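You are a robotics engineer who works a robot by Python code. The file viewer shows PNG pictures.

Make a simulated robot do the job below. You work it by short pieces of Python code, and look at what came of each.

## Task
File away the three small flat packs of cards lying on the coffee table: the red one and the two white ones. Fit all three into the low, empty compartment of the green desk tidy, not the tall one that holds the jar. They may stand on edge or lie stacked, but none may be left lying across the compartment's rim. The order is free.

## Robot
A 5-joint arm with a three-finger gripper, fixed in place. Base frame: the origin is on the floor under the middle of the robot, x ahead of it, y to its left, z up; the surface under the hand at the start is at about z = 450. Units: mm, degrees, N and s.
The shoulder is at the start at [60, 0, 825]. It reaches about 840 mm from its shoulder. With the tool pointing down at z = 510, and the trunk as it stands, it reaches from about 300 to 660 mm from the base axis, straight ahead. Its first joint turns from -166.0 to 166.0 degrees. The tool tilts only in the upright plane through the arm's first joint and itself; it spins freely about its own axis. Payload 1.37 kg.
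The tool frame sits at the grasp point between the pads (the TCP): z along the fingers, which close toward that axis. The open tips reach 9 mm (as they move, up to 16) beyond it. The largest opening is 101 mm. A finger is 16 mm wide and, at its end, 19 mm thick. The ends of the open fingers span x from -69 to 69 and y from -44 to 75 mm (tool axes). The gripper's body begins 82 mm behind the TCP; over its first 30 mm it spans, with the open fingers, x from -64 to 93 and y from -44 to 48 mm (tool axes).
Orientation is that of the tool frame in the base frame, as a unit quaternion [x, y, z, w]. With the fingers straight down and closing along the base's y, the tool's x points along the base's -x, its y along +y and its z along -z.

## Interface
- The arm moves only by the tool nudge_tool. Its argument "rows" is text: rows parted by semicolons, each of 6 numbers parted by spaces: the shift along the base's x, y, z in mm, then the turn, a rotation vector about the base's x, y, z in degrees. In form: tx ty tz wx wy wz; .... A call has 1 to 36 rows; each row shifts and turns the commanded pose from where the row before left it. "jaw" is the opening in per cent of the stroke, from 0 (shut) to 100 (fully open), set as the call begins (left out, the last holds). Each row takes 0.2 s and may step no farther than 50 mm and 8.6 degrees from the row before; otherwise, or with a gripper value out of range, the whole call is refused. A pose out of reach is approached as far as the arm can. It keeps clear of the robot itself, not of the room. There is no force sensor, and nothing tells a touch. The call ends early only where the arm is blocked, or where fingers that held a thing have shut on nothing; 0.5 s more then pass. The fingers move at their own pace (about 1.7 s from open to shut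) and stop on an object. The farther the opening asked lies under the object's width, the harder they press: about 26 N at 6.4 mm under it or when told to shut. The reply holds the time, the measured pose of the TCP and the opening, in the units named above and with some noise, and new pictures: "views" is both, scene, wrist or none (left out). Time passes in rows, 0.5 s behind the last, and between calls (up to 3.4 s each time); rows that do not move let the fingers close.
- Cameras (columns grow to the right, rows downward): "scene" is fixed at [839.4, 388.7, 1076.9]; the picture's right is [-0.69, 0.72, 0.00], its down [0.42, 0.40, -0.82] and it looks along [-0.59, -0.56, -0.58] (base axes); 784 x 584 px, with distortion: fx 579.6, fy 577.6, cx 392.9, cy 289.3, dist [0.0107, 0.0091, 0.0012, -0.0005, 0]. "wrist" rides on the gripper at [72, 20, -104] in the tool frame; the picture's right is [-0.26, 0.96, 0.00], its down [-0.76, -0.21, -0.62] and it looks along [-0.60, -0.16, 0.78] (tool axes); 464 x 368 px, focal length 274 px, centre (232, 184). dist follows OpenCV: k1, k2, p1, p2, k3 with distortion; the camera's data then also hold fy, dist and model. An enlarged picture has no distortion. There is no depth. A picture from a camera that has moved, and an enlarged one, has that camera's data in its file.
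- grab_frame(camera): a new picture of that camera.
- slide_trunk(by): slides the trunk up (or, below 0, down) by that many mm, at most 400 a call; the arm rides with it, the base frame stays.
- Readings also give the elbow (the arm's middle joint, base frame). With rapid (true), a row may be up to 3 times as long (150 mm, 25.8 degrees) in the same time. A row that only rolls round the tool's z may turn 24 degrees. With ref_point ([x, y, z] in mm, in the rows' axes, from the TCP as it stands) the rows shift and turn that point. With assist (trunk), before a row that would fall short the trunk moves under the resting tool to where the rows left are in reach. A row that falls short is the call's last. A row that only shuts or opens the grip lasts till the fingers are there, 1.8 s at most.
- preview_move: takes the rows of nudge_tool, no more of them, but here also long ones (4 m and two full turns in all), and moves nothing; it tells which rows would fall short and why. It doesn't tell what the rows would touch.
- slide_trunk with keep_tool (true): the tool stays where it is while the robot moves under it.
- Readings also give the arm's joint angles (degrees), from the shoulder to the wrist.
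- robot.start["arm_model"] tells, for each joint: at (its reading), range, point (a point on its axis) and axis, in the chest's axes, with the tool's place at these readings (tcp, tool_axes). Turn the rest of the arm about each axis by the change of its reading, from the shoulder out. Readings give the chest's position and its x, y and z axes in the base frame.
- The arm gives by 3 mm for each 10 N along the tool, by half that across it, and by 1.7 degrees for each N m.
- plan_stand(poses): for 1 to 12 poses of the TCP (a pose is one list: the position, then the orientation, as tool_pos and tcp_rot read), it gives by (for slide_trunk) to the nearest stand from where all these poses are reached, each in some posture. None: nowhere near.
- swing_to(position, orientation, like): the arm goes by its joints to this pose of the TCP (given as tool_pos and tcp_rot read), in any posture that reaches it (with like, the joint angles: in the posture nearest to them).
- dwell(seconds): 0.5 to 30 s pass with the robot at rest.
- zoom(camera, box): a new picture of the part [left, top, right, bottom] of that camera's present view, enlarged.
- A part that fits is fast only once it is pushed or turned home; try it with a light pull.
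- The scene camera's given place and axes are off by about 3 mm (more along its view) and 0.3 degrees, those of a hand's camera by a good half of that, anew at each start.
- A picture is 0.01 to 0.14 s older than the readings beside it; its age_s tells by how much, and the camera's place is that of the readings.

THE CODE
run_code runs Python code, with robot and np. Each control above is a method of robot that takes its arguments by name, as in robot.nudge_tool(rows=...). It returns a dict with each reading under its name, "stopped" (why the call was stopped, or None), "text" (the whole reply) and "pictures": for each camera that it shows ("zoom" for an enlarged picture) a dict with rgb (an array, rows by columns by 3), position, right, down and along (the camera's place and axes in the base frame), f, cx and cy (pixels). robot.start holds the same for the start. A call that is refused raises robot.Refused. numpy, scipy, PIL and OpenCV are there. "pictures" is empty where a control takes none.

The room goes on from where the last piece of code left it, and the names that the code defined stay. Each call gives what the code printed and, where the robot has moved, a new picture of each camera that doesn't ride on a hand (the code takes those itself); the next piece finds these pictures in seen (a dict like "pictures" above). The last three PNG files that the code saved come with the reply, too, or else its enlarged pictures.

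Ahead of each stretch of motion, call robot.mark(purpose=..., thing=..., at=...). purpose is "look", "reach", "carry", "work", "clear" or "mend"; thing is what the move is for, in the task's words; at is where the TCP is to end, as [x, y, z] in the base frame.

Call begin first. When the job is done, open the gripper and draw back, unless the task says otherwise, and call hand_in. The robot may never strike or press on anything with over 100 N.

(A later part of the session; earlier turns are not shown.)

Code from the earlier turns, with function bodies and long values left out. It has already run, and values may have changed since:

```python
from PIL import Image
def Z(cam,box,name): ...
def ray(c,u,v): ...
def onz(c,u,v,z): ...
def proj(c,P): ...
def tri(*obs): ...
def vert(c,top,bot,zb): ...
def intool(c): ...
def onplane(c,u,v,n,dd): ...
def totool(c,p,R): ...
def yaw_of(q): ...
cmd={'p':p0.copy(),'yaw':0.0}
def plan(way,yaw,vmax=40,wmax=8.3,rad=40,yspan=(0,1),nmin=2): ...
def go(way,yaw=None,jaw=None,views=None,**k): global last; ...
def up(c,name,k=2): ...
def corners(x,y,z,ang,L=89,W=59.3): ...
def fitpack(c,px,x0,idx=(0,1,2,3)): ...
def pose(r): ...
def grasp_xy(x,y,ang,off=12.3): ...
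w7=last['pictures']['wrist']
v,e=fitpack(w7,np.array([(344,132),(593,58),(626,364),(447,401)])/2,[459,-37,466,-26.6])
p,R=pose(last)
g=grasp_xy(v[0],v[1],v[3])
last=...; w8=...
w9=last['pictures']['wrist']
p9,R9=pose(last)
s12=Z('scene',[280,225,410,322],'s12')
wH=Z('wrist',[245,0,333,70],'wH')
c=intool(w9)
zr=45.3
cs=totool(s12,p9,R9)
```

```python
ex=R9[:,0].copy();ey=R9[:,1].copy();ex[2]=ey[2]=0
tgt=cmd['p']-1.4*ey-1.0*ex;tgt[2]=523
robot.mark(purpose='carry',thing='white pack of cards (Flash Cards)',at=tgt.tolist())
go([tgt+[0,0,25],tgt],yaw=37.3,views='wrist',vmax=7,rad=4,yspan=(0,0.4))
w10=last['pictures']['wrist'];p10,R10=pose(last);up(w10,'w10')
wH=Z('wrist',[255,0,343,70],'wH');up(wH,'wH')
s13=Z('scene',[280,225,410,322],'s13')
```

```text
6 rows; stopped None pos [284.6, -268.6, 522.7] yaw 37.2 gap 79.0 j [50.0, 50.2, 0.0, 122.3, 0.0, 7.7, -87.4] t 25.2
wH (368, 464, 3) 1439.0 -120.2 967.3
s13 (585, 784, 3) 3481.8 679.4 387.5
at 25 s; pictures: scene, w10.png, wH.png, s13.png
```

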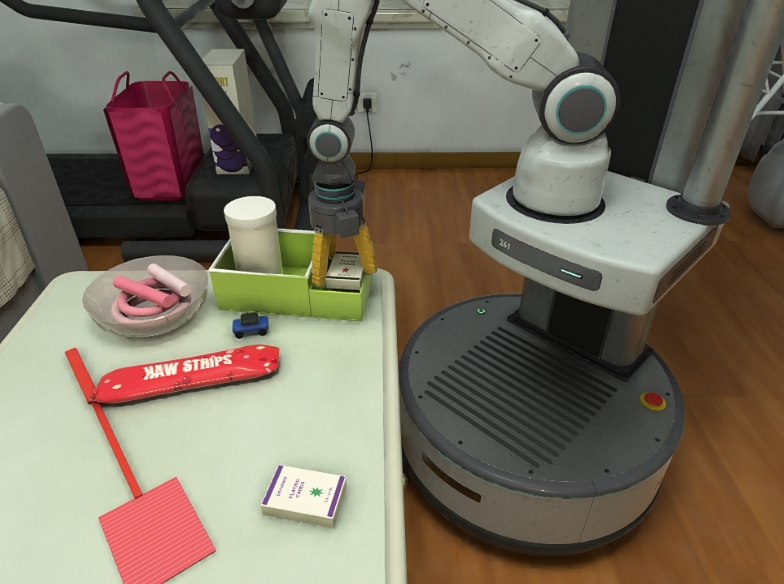

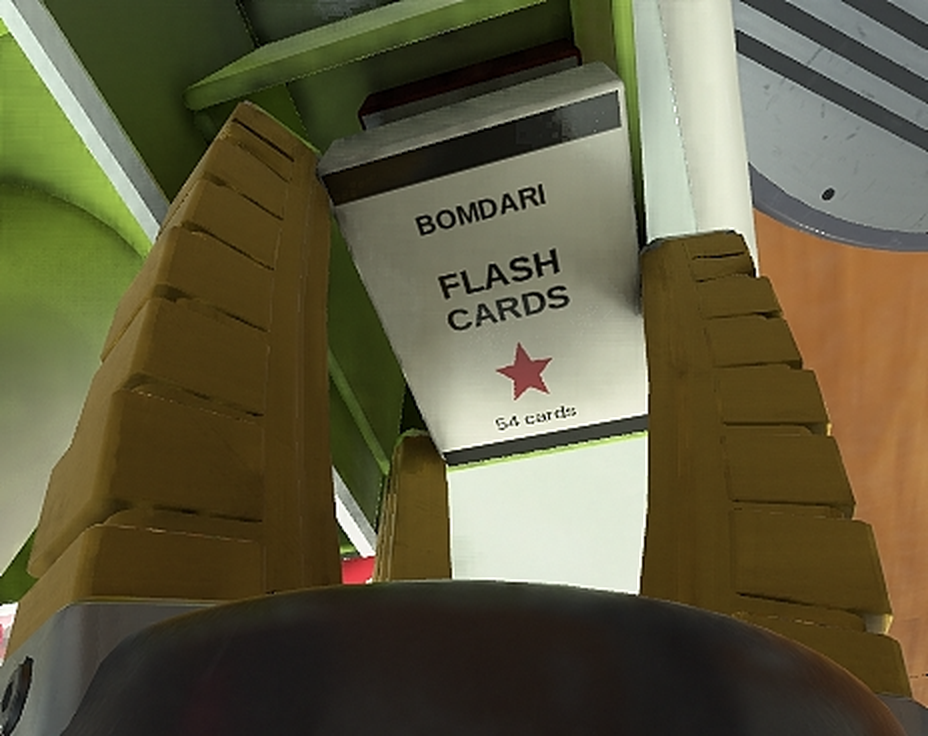

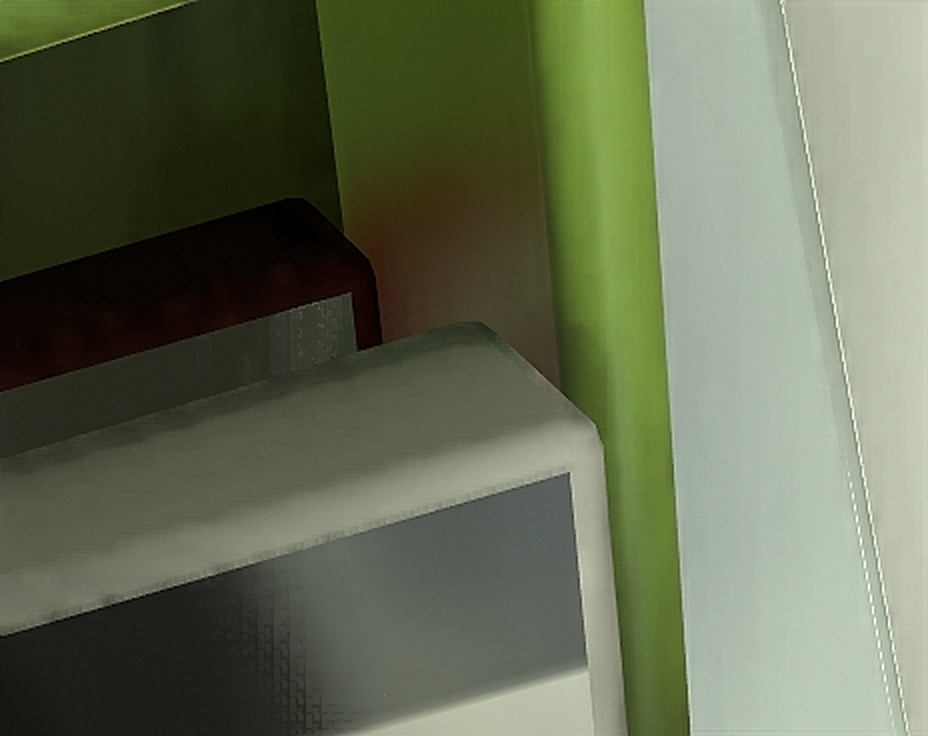

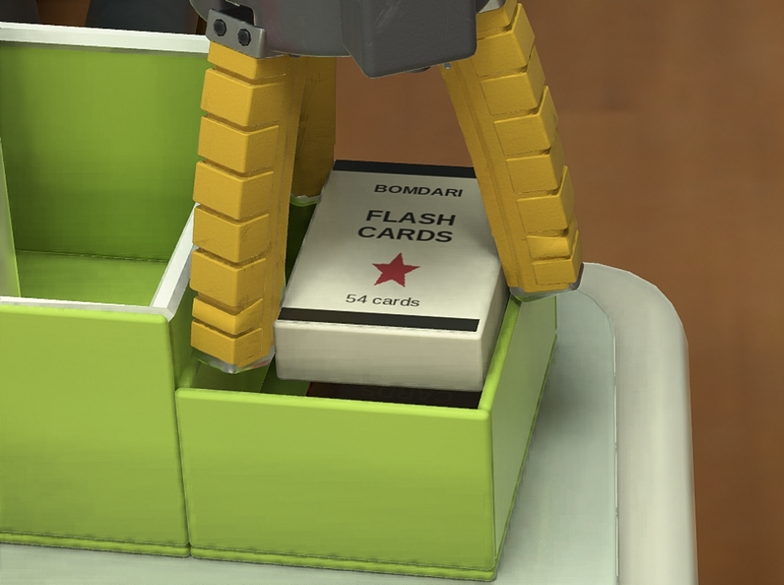

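```python
place2=cmd['p'].copy()
cH=intool(wH);print('low inner',onz(cH,531/2,2/2,16.5),onz(cH,562/2,380/2,16.5))
robot.mark(purpose='clear',thing='white pack of cards (Flash Cards)',at=place2.tolist())
last=robot.nudge_tool(rows='0 0 0 0 0 0',jaw=84,views='wrist');print(last['tool_pos'],last['finger_gap'])
w11=last['pictures']['wrist'];up(w11,'w11')
s14=Z('scene',[280,225,410,322],'s14')
```

```text
low inner [56.  43.3 16.5] [43.9 43.2 16.5]
[284.3, -268.7, 522.6] 83.2
s14 (585, 784, 3) 3481.8 679.4 387.5
at 26 s; pictures: scene, w11.png, s14.png
```

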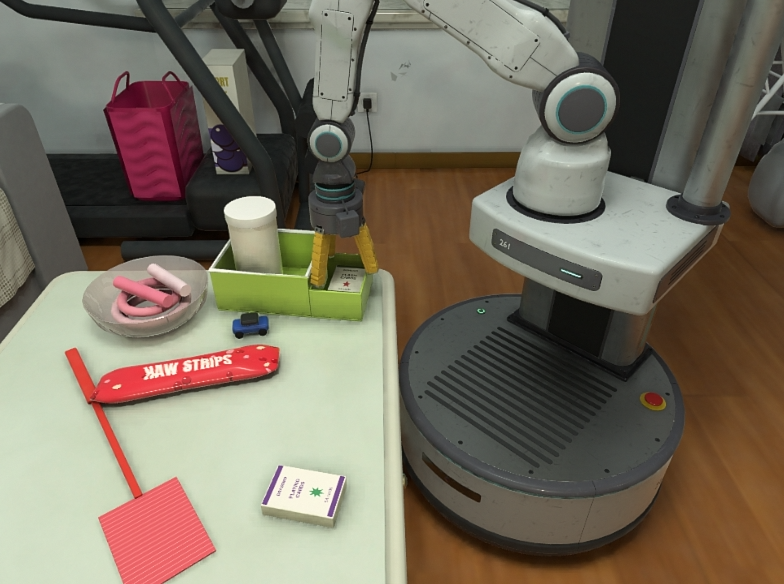

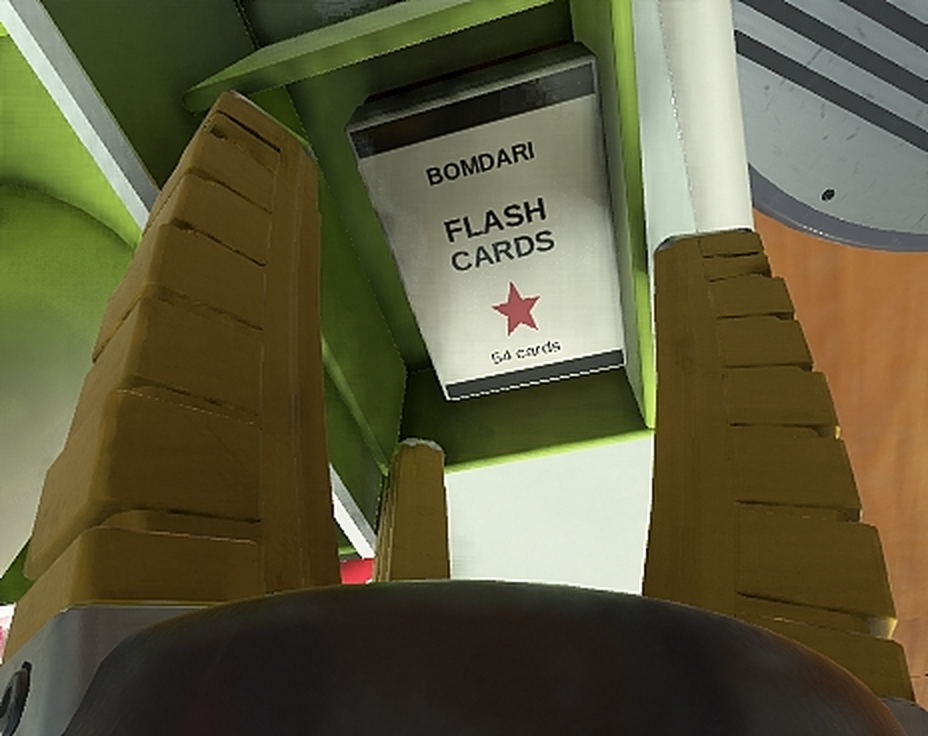

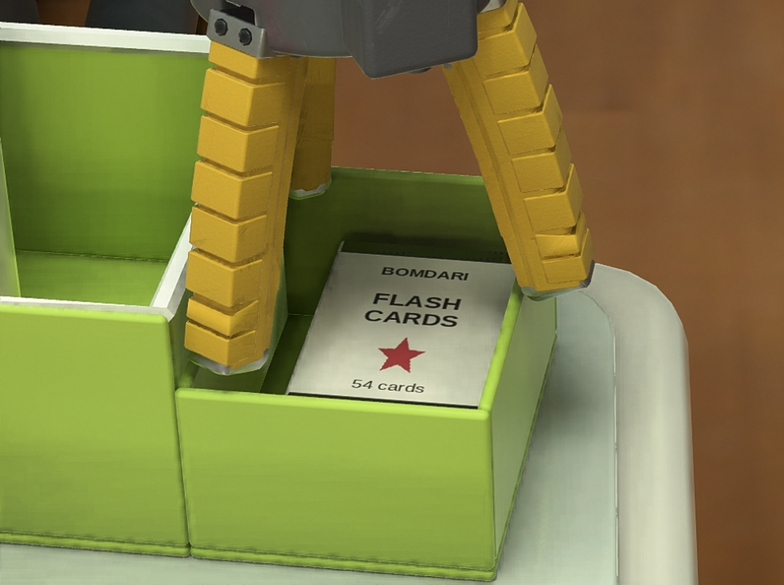

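```python
print(fitpack(w11,np.array([(344,130),(595,56),(626,365),(446,402)])/2,[278,-256,490,37]))
g=grasp_xy(599.5,11.3,-57.5);print(g)
upp=place2+3*ey;upp[2]=560
robot.mark(purpose='clear',thing='white pack of cards (Flash Cards)',at=upp.tolist())
go([upp],vmax=18)
robot.mark(purpose='reach',thing='white pack of cards (Playing Cards)',at=[float(g[0]),float(g[1]),470])
go([(upp[0]+12,upp[1]+14,580),(g[0],g[1],565),(g[0],g[1],500)],yaw=-57.5,jaw=98,views='wrist',rad=55,yspan=(0.03,0.92))
w12=last['pictures']['wrist'];up(w12,'w12')
```

```text
(array([ 277.7, -257.7,  489.2,   36.7]), np.float64(0.3935624392788668))
[589.1   4.7]
3 rows; stopped None pos [281.0, -266.5, 560.8] yaw 37.2 gap 83.2 j [50.2, 43.7, 0.0, 124.4, 0.0, 11.9, -87.6] t 26.8
16 rows; stopped None pos [587.6, 4.6, 500.2] yaw -57.5 gap 96.4 j [-0.5, 69.4, 0.0, 69.5, 0.0, 41.2, 58.0] t 30.5
at 30 s; pictures: scene, w12.png
```

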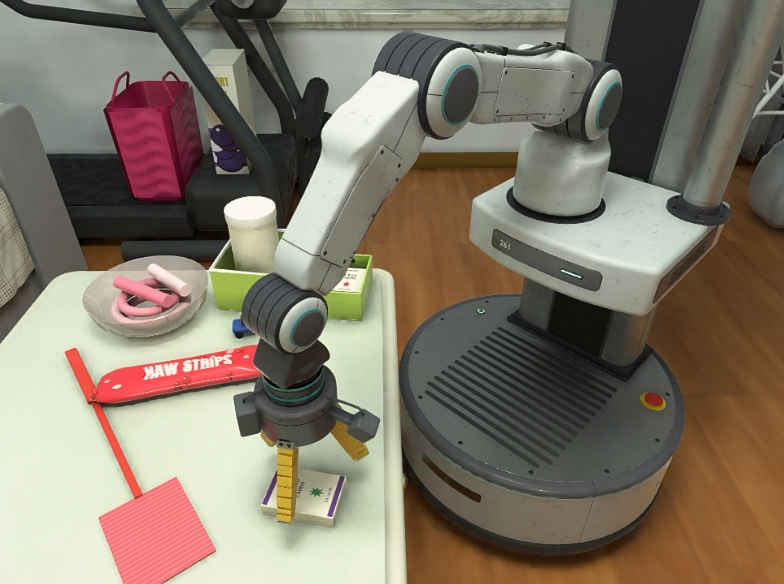

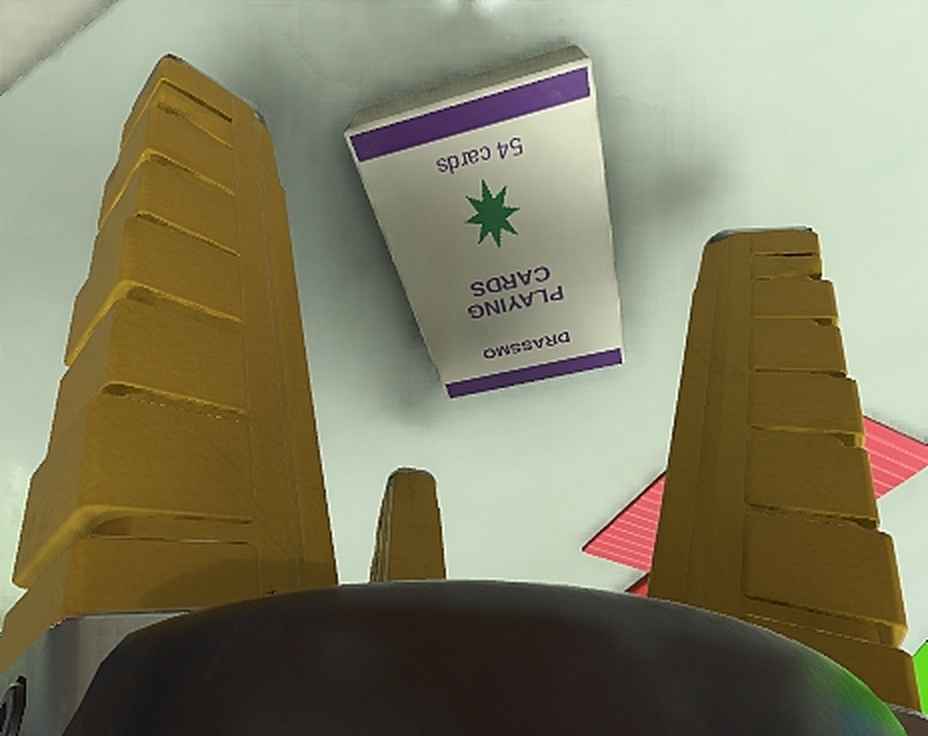

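```python
v,e=fitpack(w12,np.array([(343,134),(591,59),(624,364),(446,400)])/2,[599,11,466,-57.5])
p,R=pose(last);print(v,e,R.T@(v[:3]-p))
g=grasp_xy(v[0],v[1],v[3])+np.array([0.5,0.3]);print(g)
if np.linalg.norm(g-cmd['p'][:2])<5 and abs(v[2]-466.5)<2:
    go([(g[0],g[1],471)],yaw=v[3],vmax=12)
    last=robot.nudge_tool(rows='0 0 0 0 0 0',jaw=76,views='wrist');print(last['tool_pos'],last['finger_gap'])
    w13=last['pictures']['wrist'];up(w13,'w13')
    s15=Z('scene',[280,225,410,322],'s15')
```

```text
[597.3  12.6 466.1 -57.7] 0.6235877091979916 [ 1.6 12.6 34.1]
[587.4   6.4]
4 rows; stopped None pos [586.7, 6.3, 469.1] yaw -57.5 gap 96.4 j [-0.6, 73.5, 0.0, 67.4, 0.0, 39.2, 58.0] t 31.7
[586.4, 6.2, 468.8] 78.7
s15 (585, 784, 3) 3481.8 679.4 387.5
at 33 s; pictures: scene, w13.png, s15.png
```

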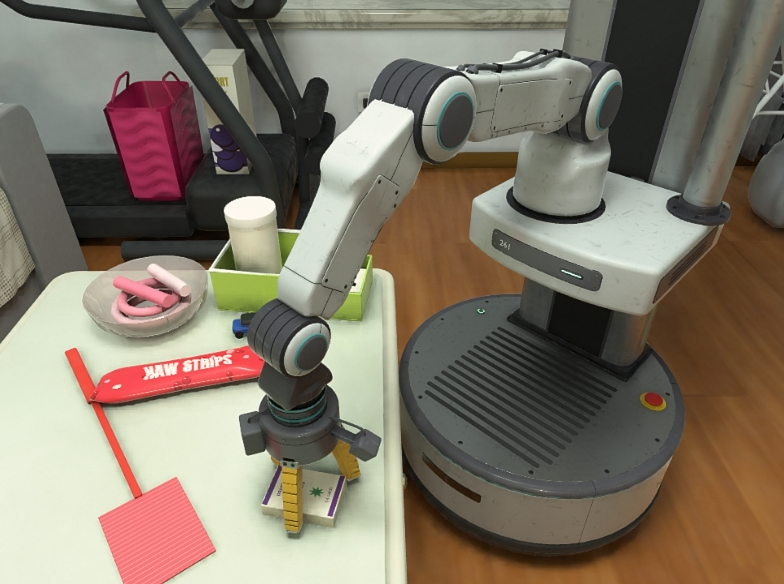

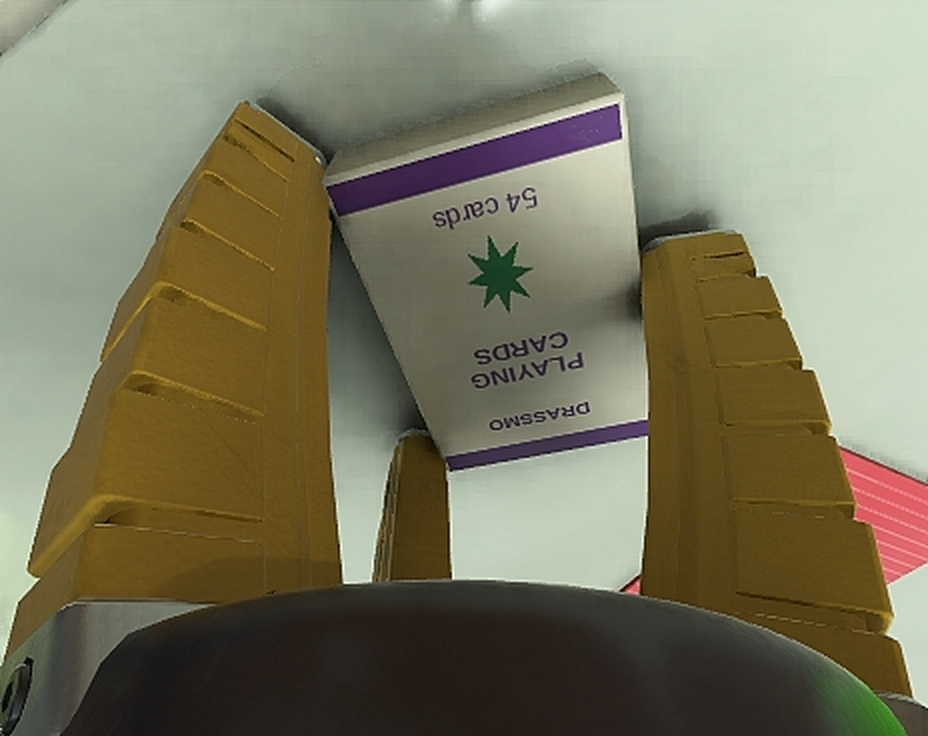

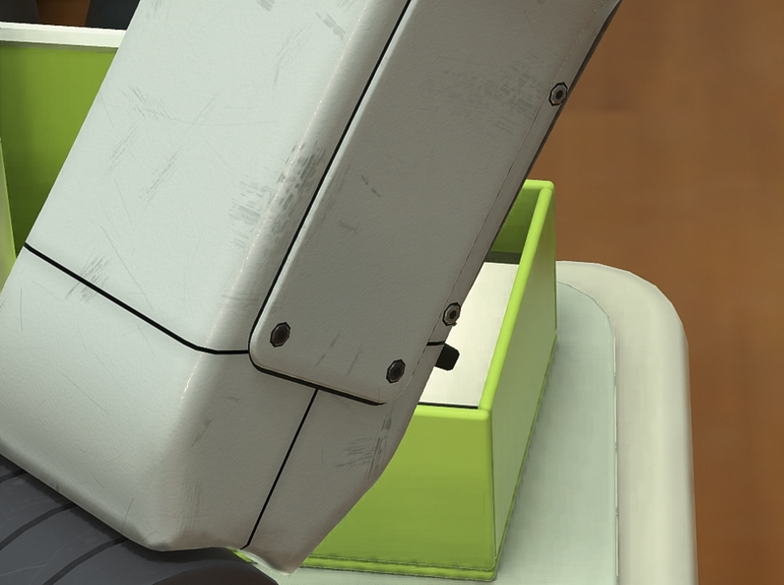

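```python
c=intool(w13)
print([onz(c,u/2,v/2,2.8) for u,v in [(322,182),(625,94),(448,473),(637,240)]])
tgt=place2+1.0*ex
robot.mark(purpose='carry',thing='white pack of cards (Playing Cards)',at=tgt.tolist())
go([(583,2,555),(tgt[0],tgt[1],578),(tgt[0],tgt[1],553)],yaw=37.3,views='wrist',rad=55,yspan=(0.12,0.95),vmax=40)
w14=last['pictures']['wrist'];up(w14,'w14');p14,R14=pose(last)
s16=Z('scene',[280,225,410,322],'s16')
wH=Z('wrist',[245,0,333,70],'wH');up(wH,'wH')
```

```text
[array([ 43.1, -16.6,   2.8]), array([43.3, 41.7,  2.8]), array([-45.1, -17.1,   2.8]), array([14.5, 41.6,  2.8])]
17 rows; stopped None pos [282.3, -268.2, 552.8] yaw 37.1 gap 78.6 j [50.3, 44.9, 0.0, 123.8, 0.0, 11.4, -87.4] t 37.2
s16 (585, 784, 3) 3481.8 679.4 387.5
wH (368, 464, 3) 1439.0 -67.7 967.3
at 37 s; pictures: scene, w14.png, s16.png, wH.png
```

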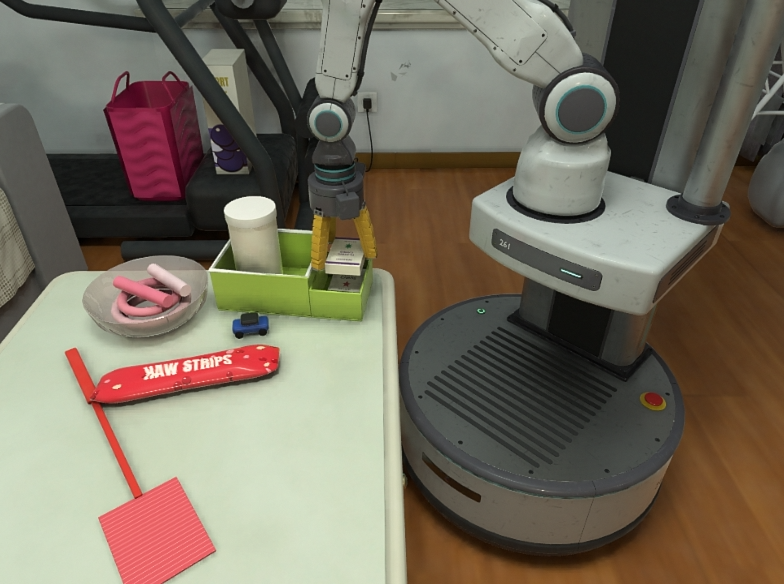

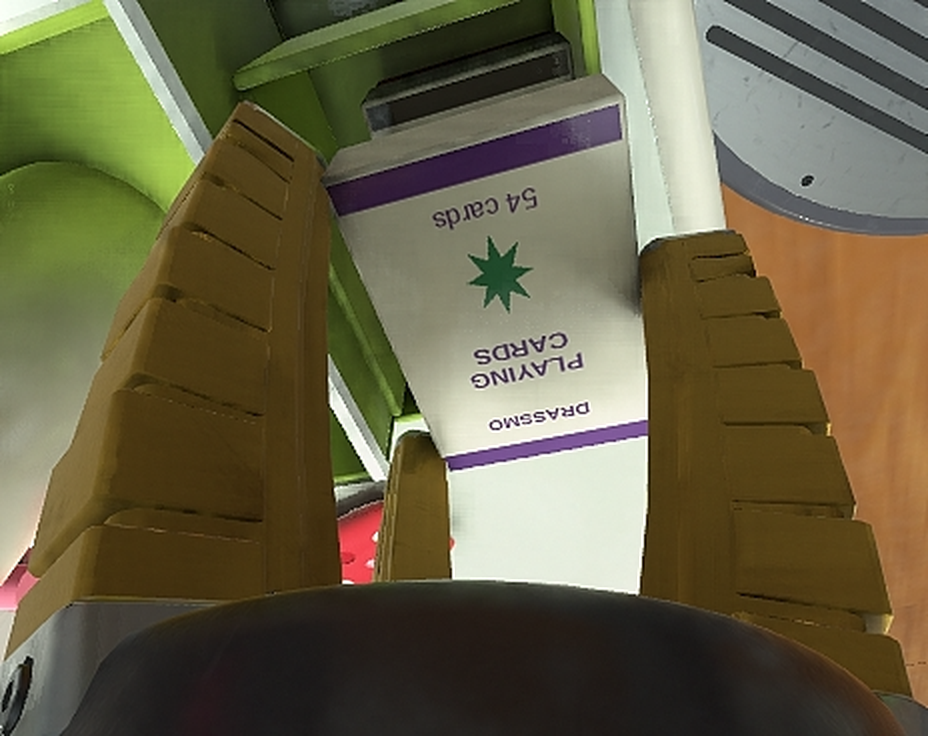

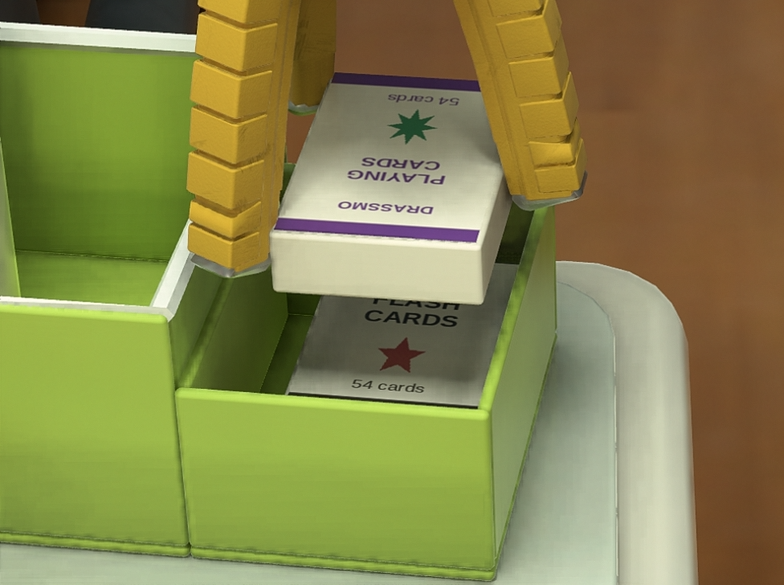

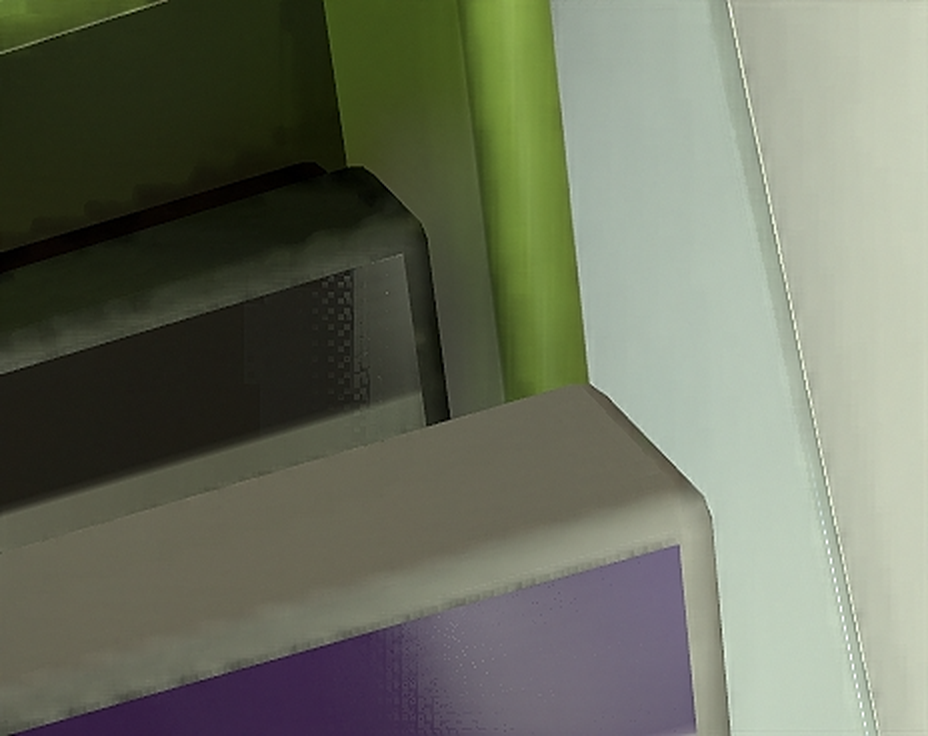

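```python
tgt=cmd['p']-0.8*ey;tgt[2]=523
robot.mark(purpose='carry',thing='white pack of cards (Playing Cards)',at=tgt.tolist())
go([tgt+[0,0,25],tgt],views='wrist',vmax=7,rad=4)
w15=last['pictures']['wrist'];up(w15,'w15')
wH=Z('wrist',[255,0,343,70],'wH');up(wH,'wH')
s17=Z('scene',[280,225,410,322],'s17')
```

```text
6 rows; stopped None pos [283.3, -270.8, 523.3] yaw 37.0 gap 78.6 j [50.5, 50.2, 0.0, 122.0, 0.0, 8.0, -87.5] t 38.9
wH (368, 464, 3) 1439.0 -120.2 967.3
s17 (585, 784, 3) 3481.8 679.4 387.5
at 39 s; pictures: scene, w15.png, wH.png, s17.png
```

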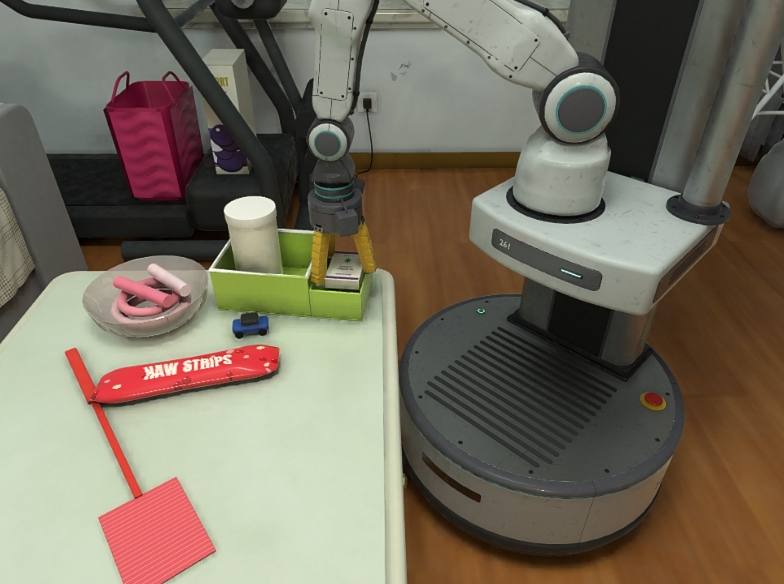

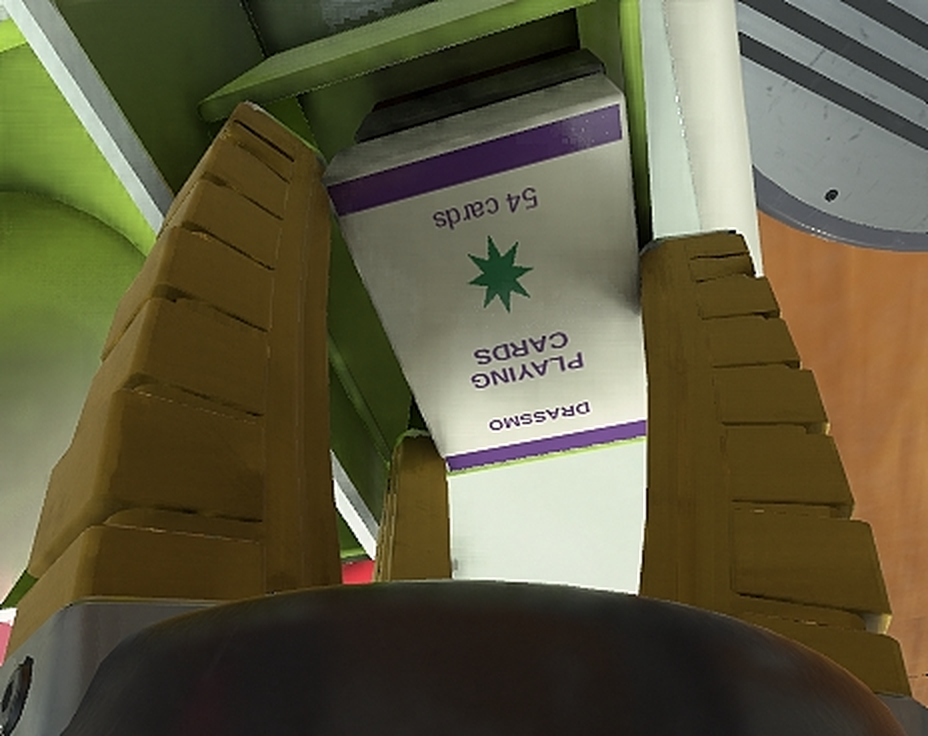

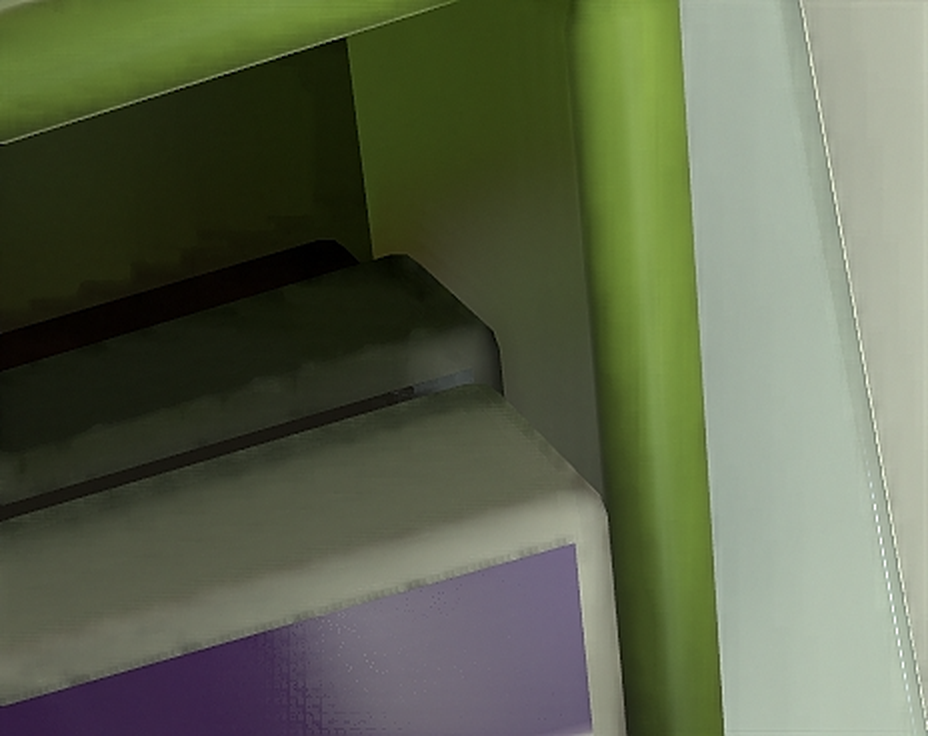

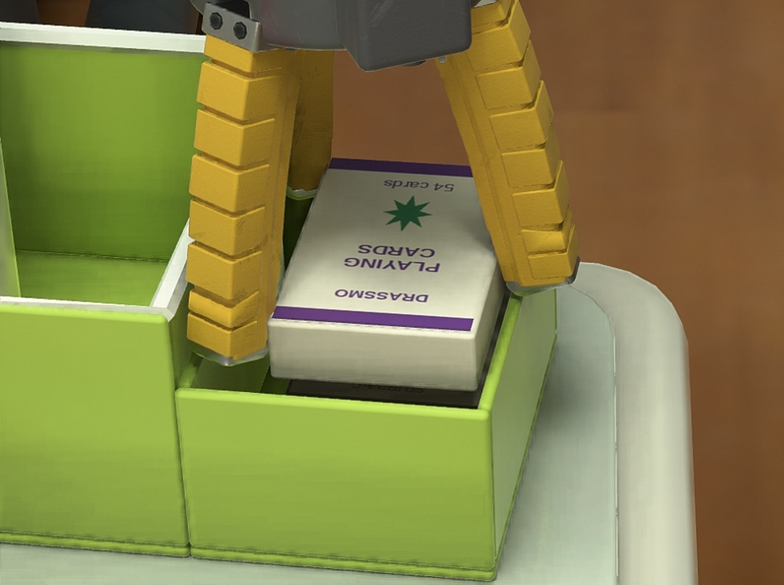

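```python
robot.mark(purpose='clear',thing='white pack of cards (Playing Cards)',at=cmd['p'].tolist())
last=robot.nudge_tool(rows='0 0 0 0 0 0',jaw=83,views='wrist');print(last['tool_pos'],last['finger_gap'])
w16=last['pictures']['wrist'];up(w16,'w16')
s18=Z('scene',[280,225,410,322],'s18')
```

```text
[283.3, -270.8, 523.3] 82.0
s18 (585, 784, 3) 3481.8 679.4 387.5
at 40 s; pictures: scene, w16.png, s18.png
```

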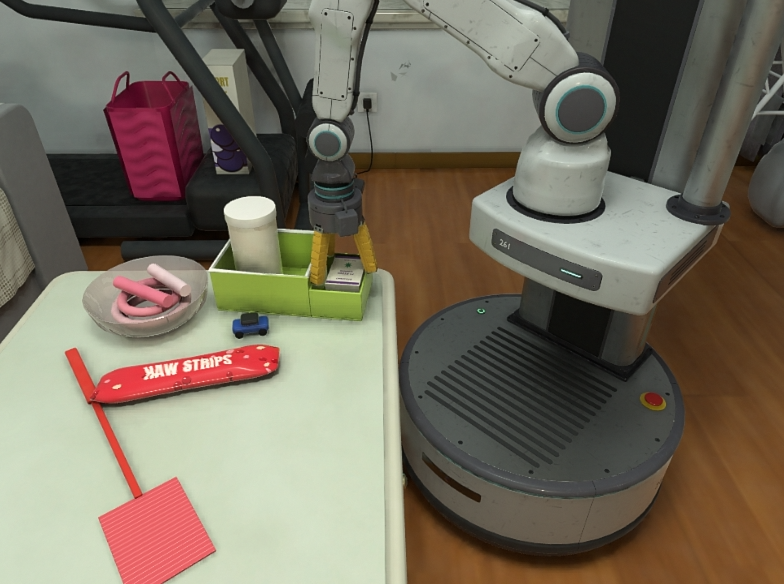

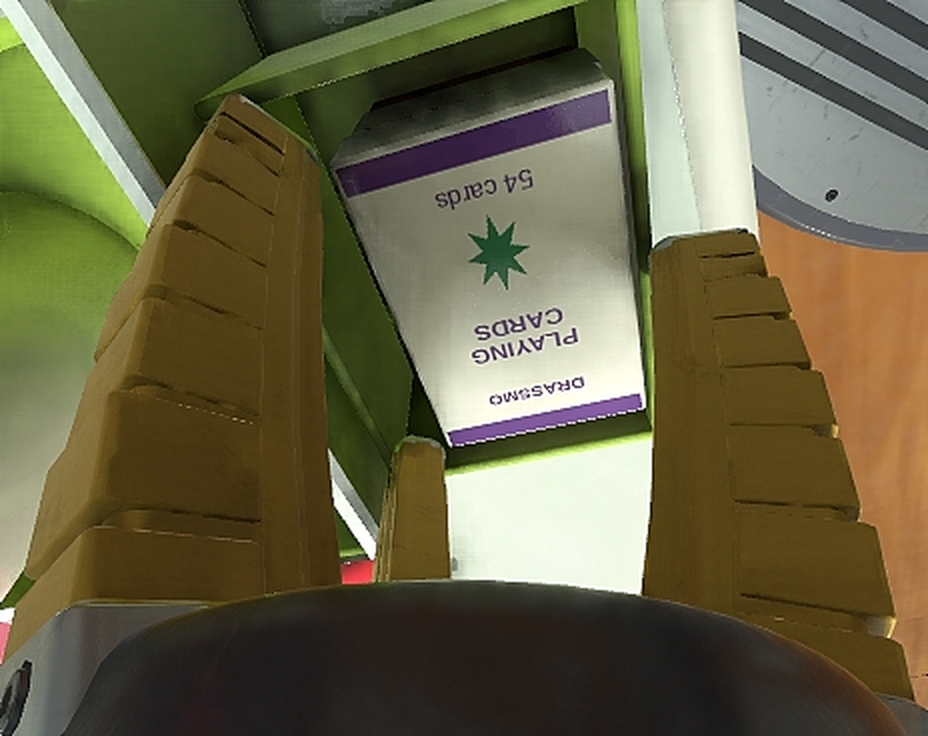

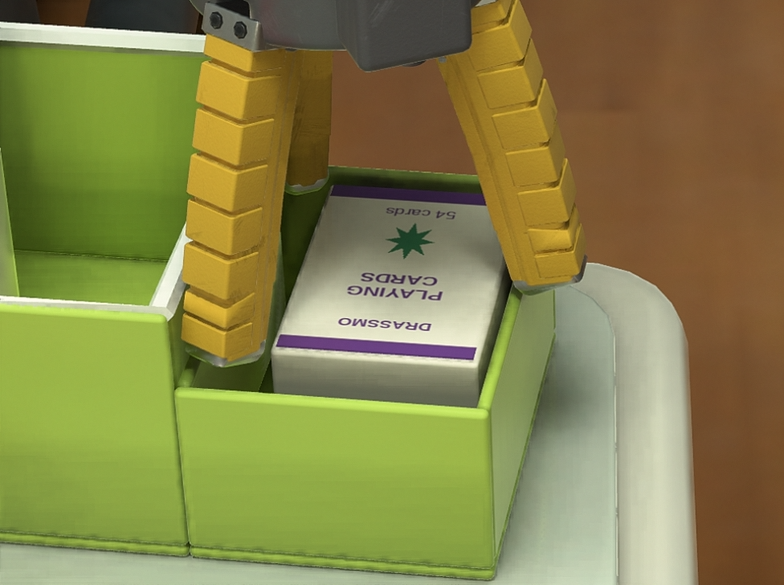

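```python
a=cmd['p']+2*ey+[0,0,8];b=cmd['p']+6*ey;b[2]=562
end=np.array([b[0]-5,b[1]+25,690])
robot.mark(purpose='clear',thing='three packs of cards in the desk tidy',at=end.tolist())
go([a,b],vmax=16,rad=4)
go([end],jaw=100,views='wrist',vmax=35)
up(last['pictures']['wrist'],'w17')
s19=Z('scene',[280,225,410,322],'s19')
fin=robot.grab_frame(camera='scene')['pictures']['scene']['rgb'].astype(int)
Image.fromarray(np.clip(np.abs(robot.start['pictures']['scene']['rgb'].astype(int)-fin)*3,0,255).astype('uint8')).save('diff.png')
```

```text
4 rows; stopped None pos [280.0, -265.4, 561.3] yaw 37.1 gap 82.0 j [50.3, 43.3, 0.0, 124.9, 0.0, 12.0, -87.4] t 40.8
5 rows; stopped None pos [273.7, -239.6, 689.2] yaw 37.1 gap 98.7 j [48.1, 20.9, 0.0, 127.0, 0.0, 32.2, -85.2] t 42.3
s19 (585, 784, 3) 3481.8 679.4 387.5
at 42 s; pictures: scene, w17.png, s19.png, diff.png
```

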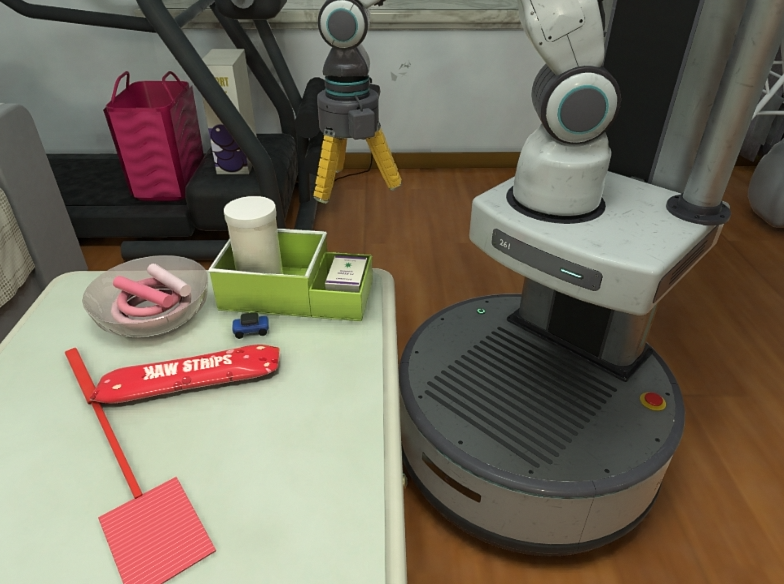

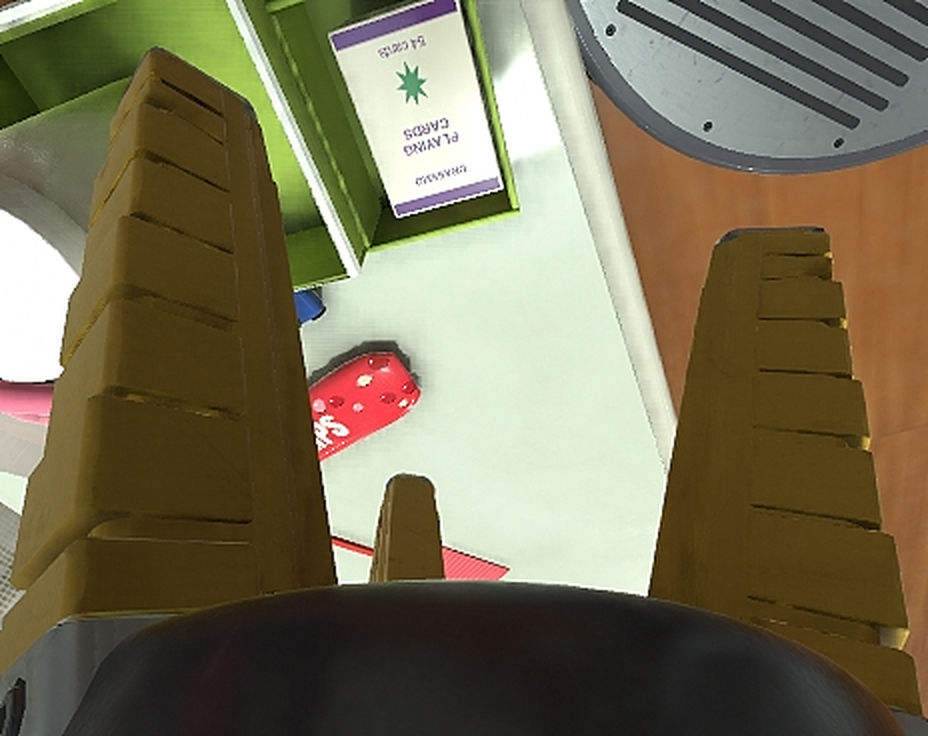

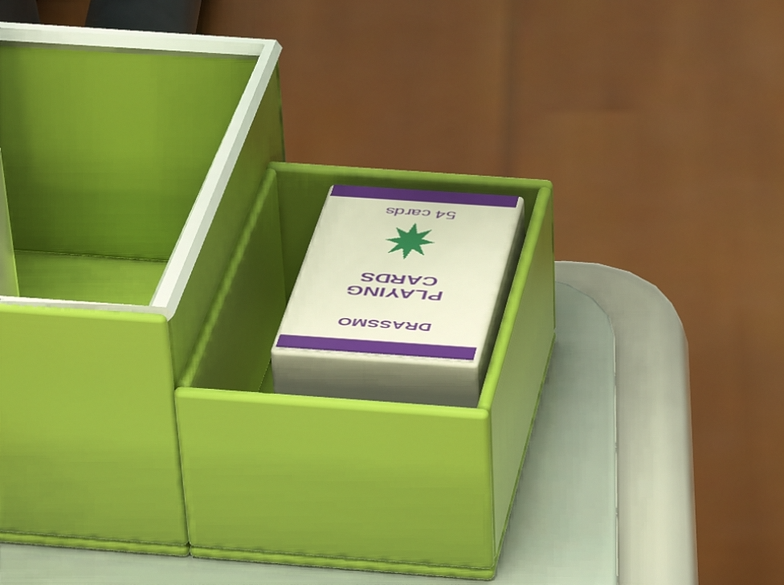

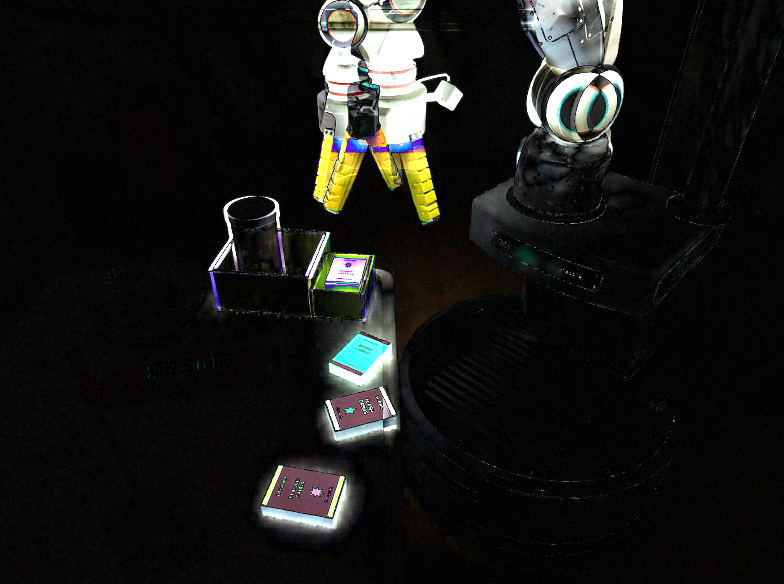

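Request:
hand_in()

```text
Handed in.
```

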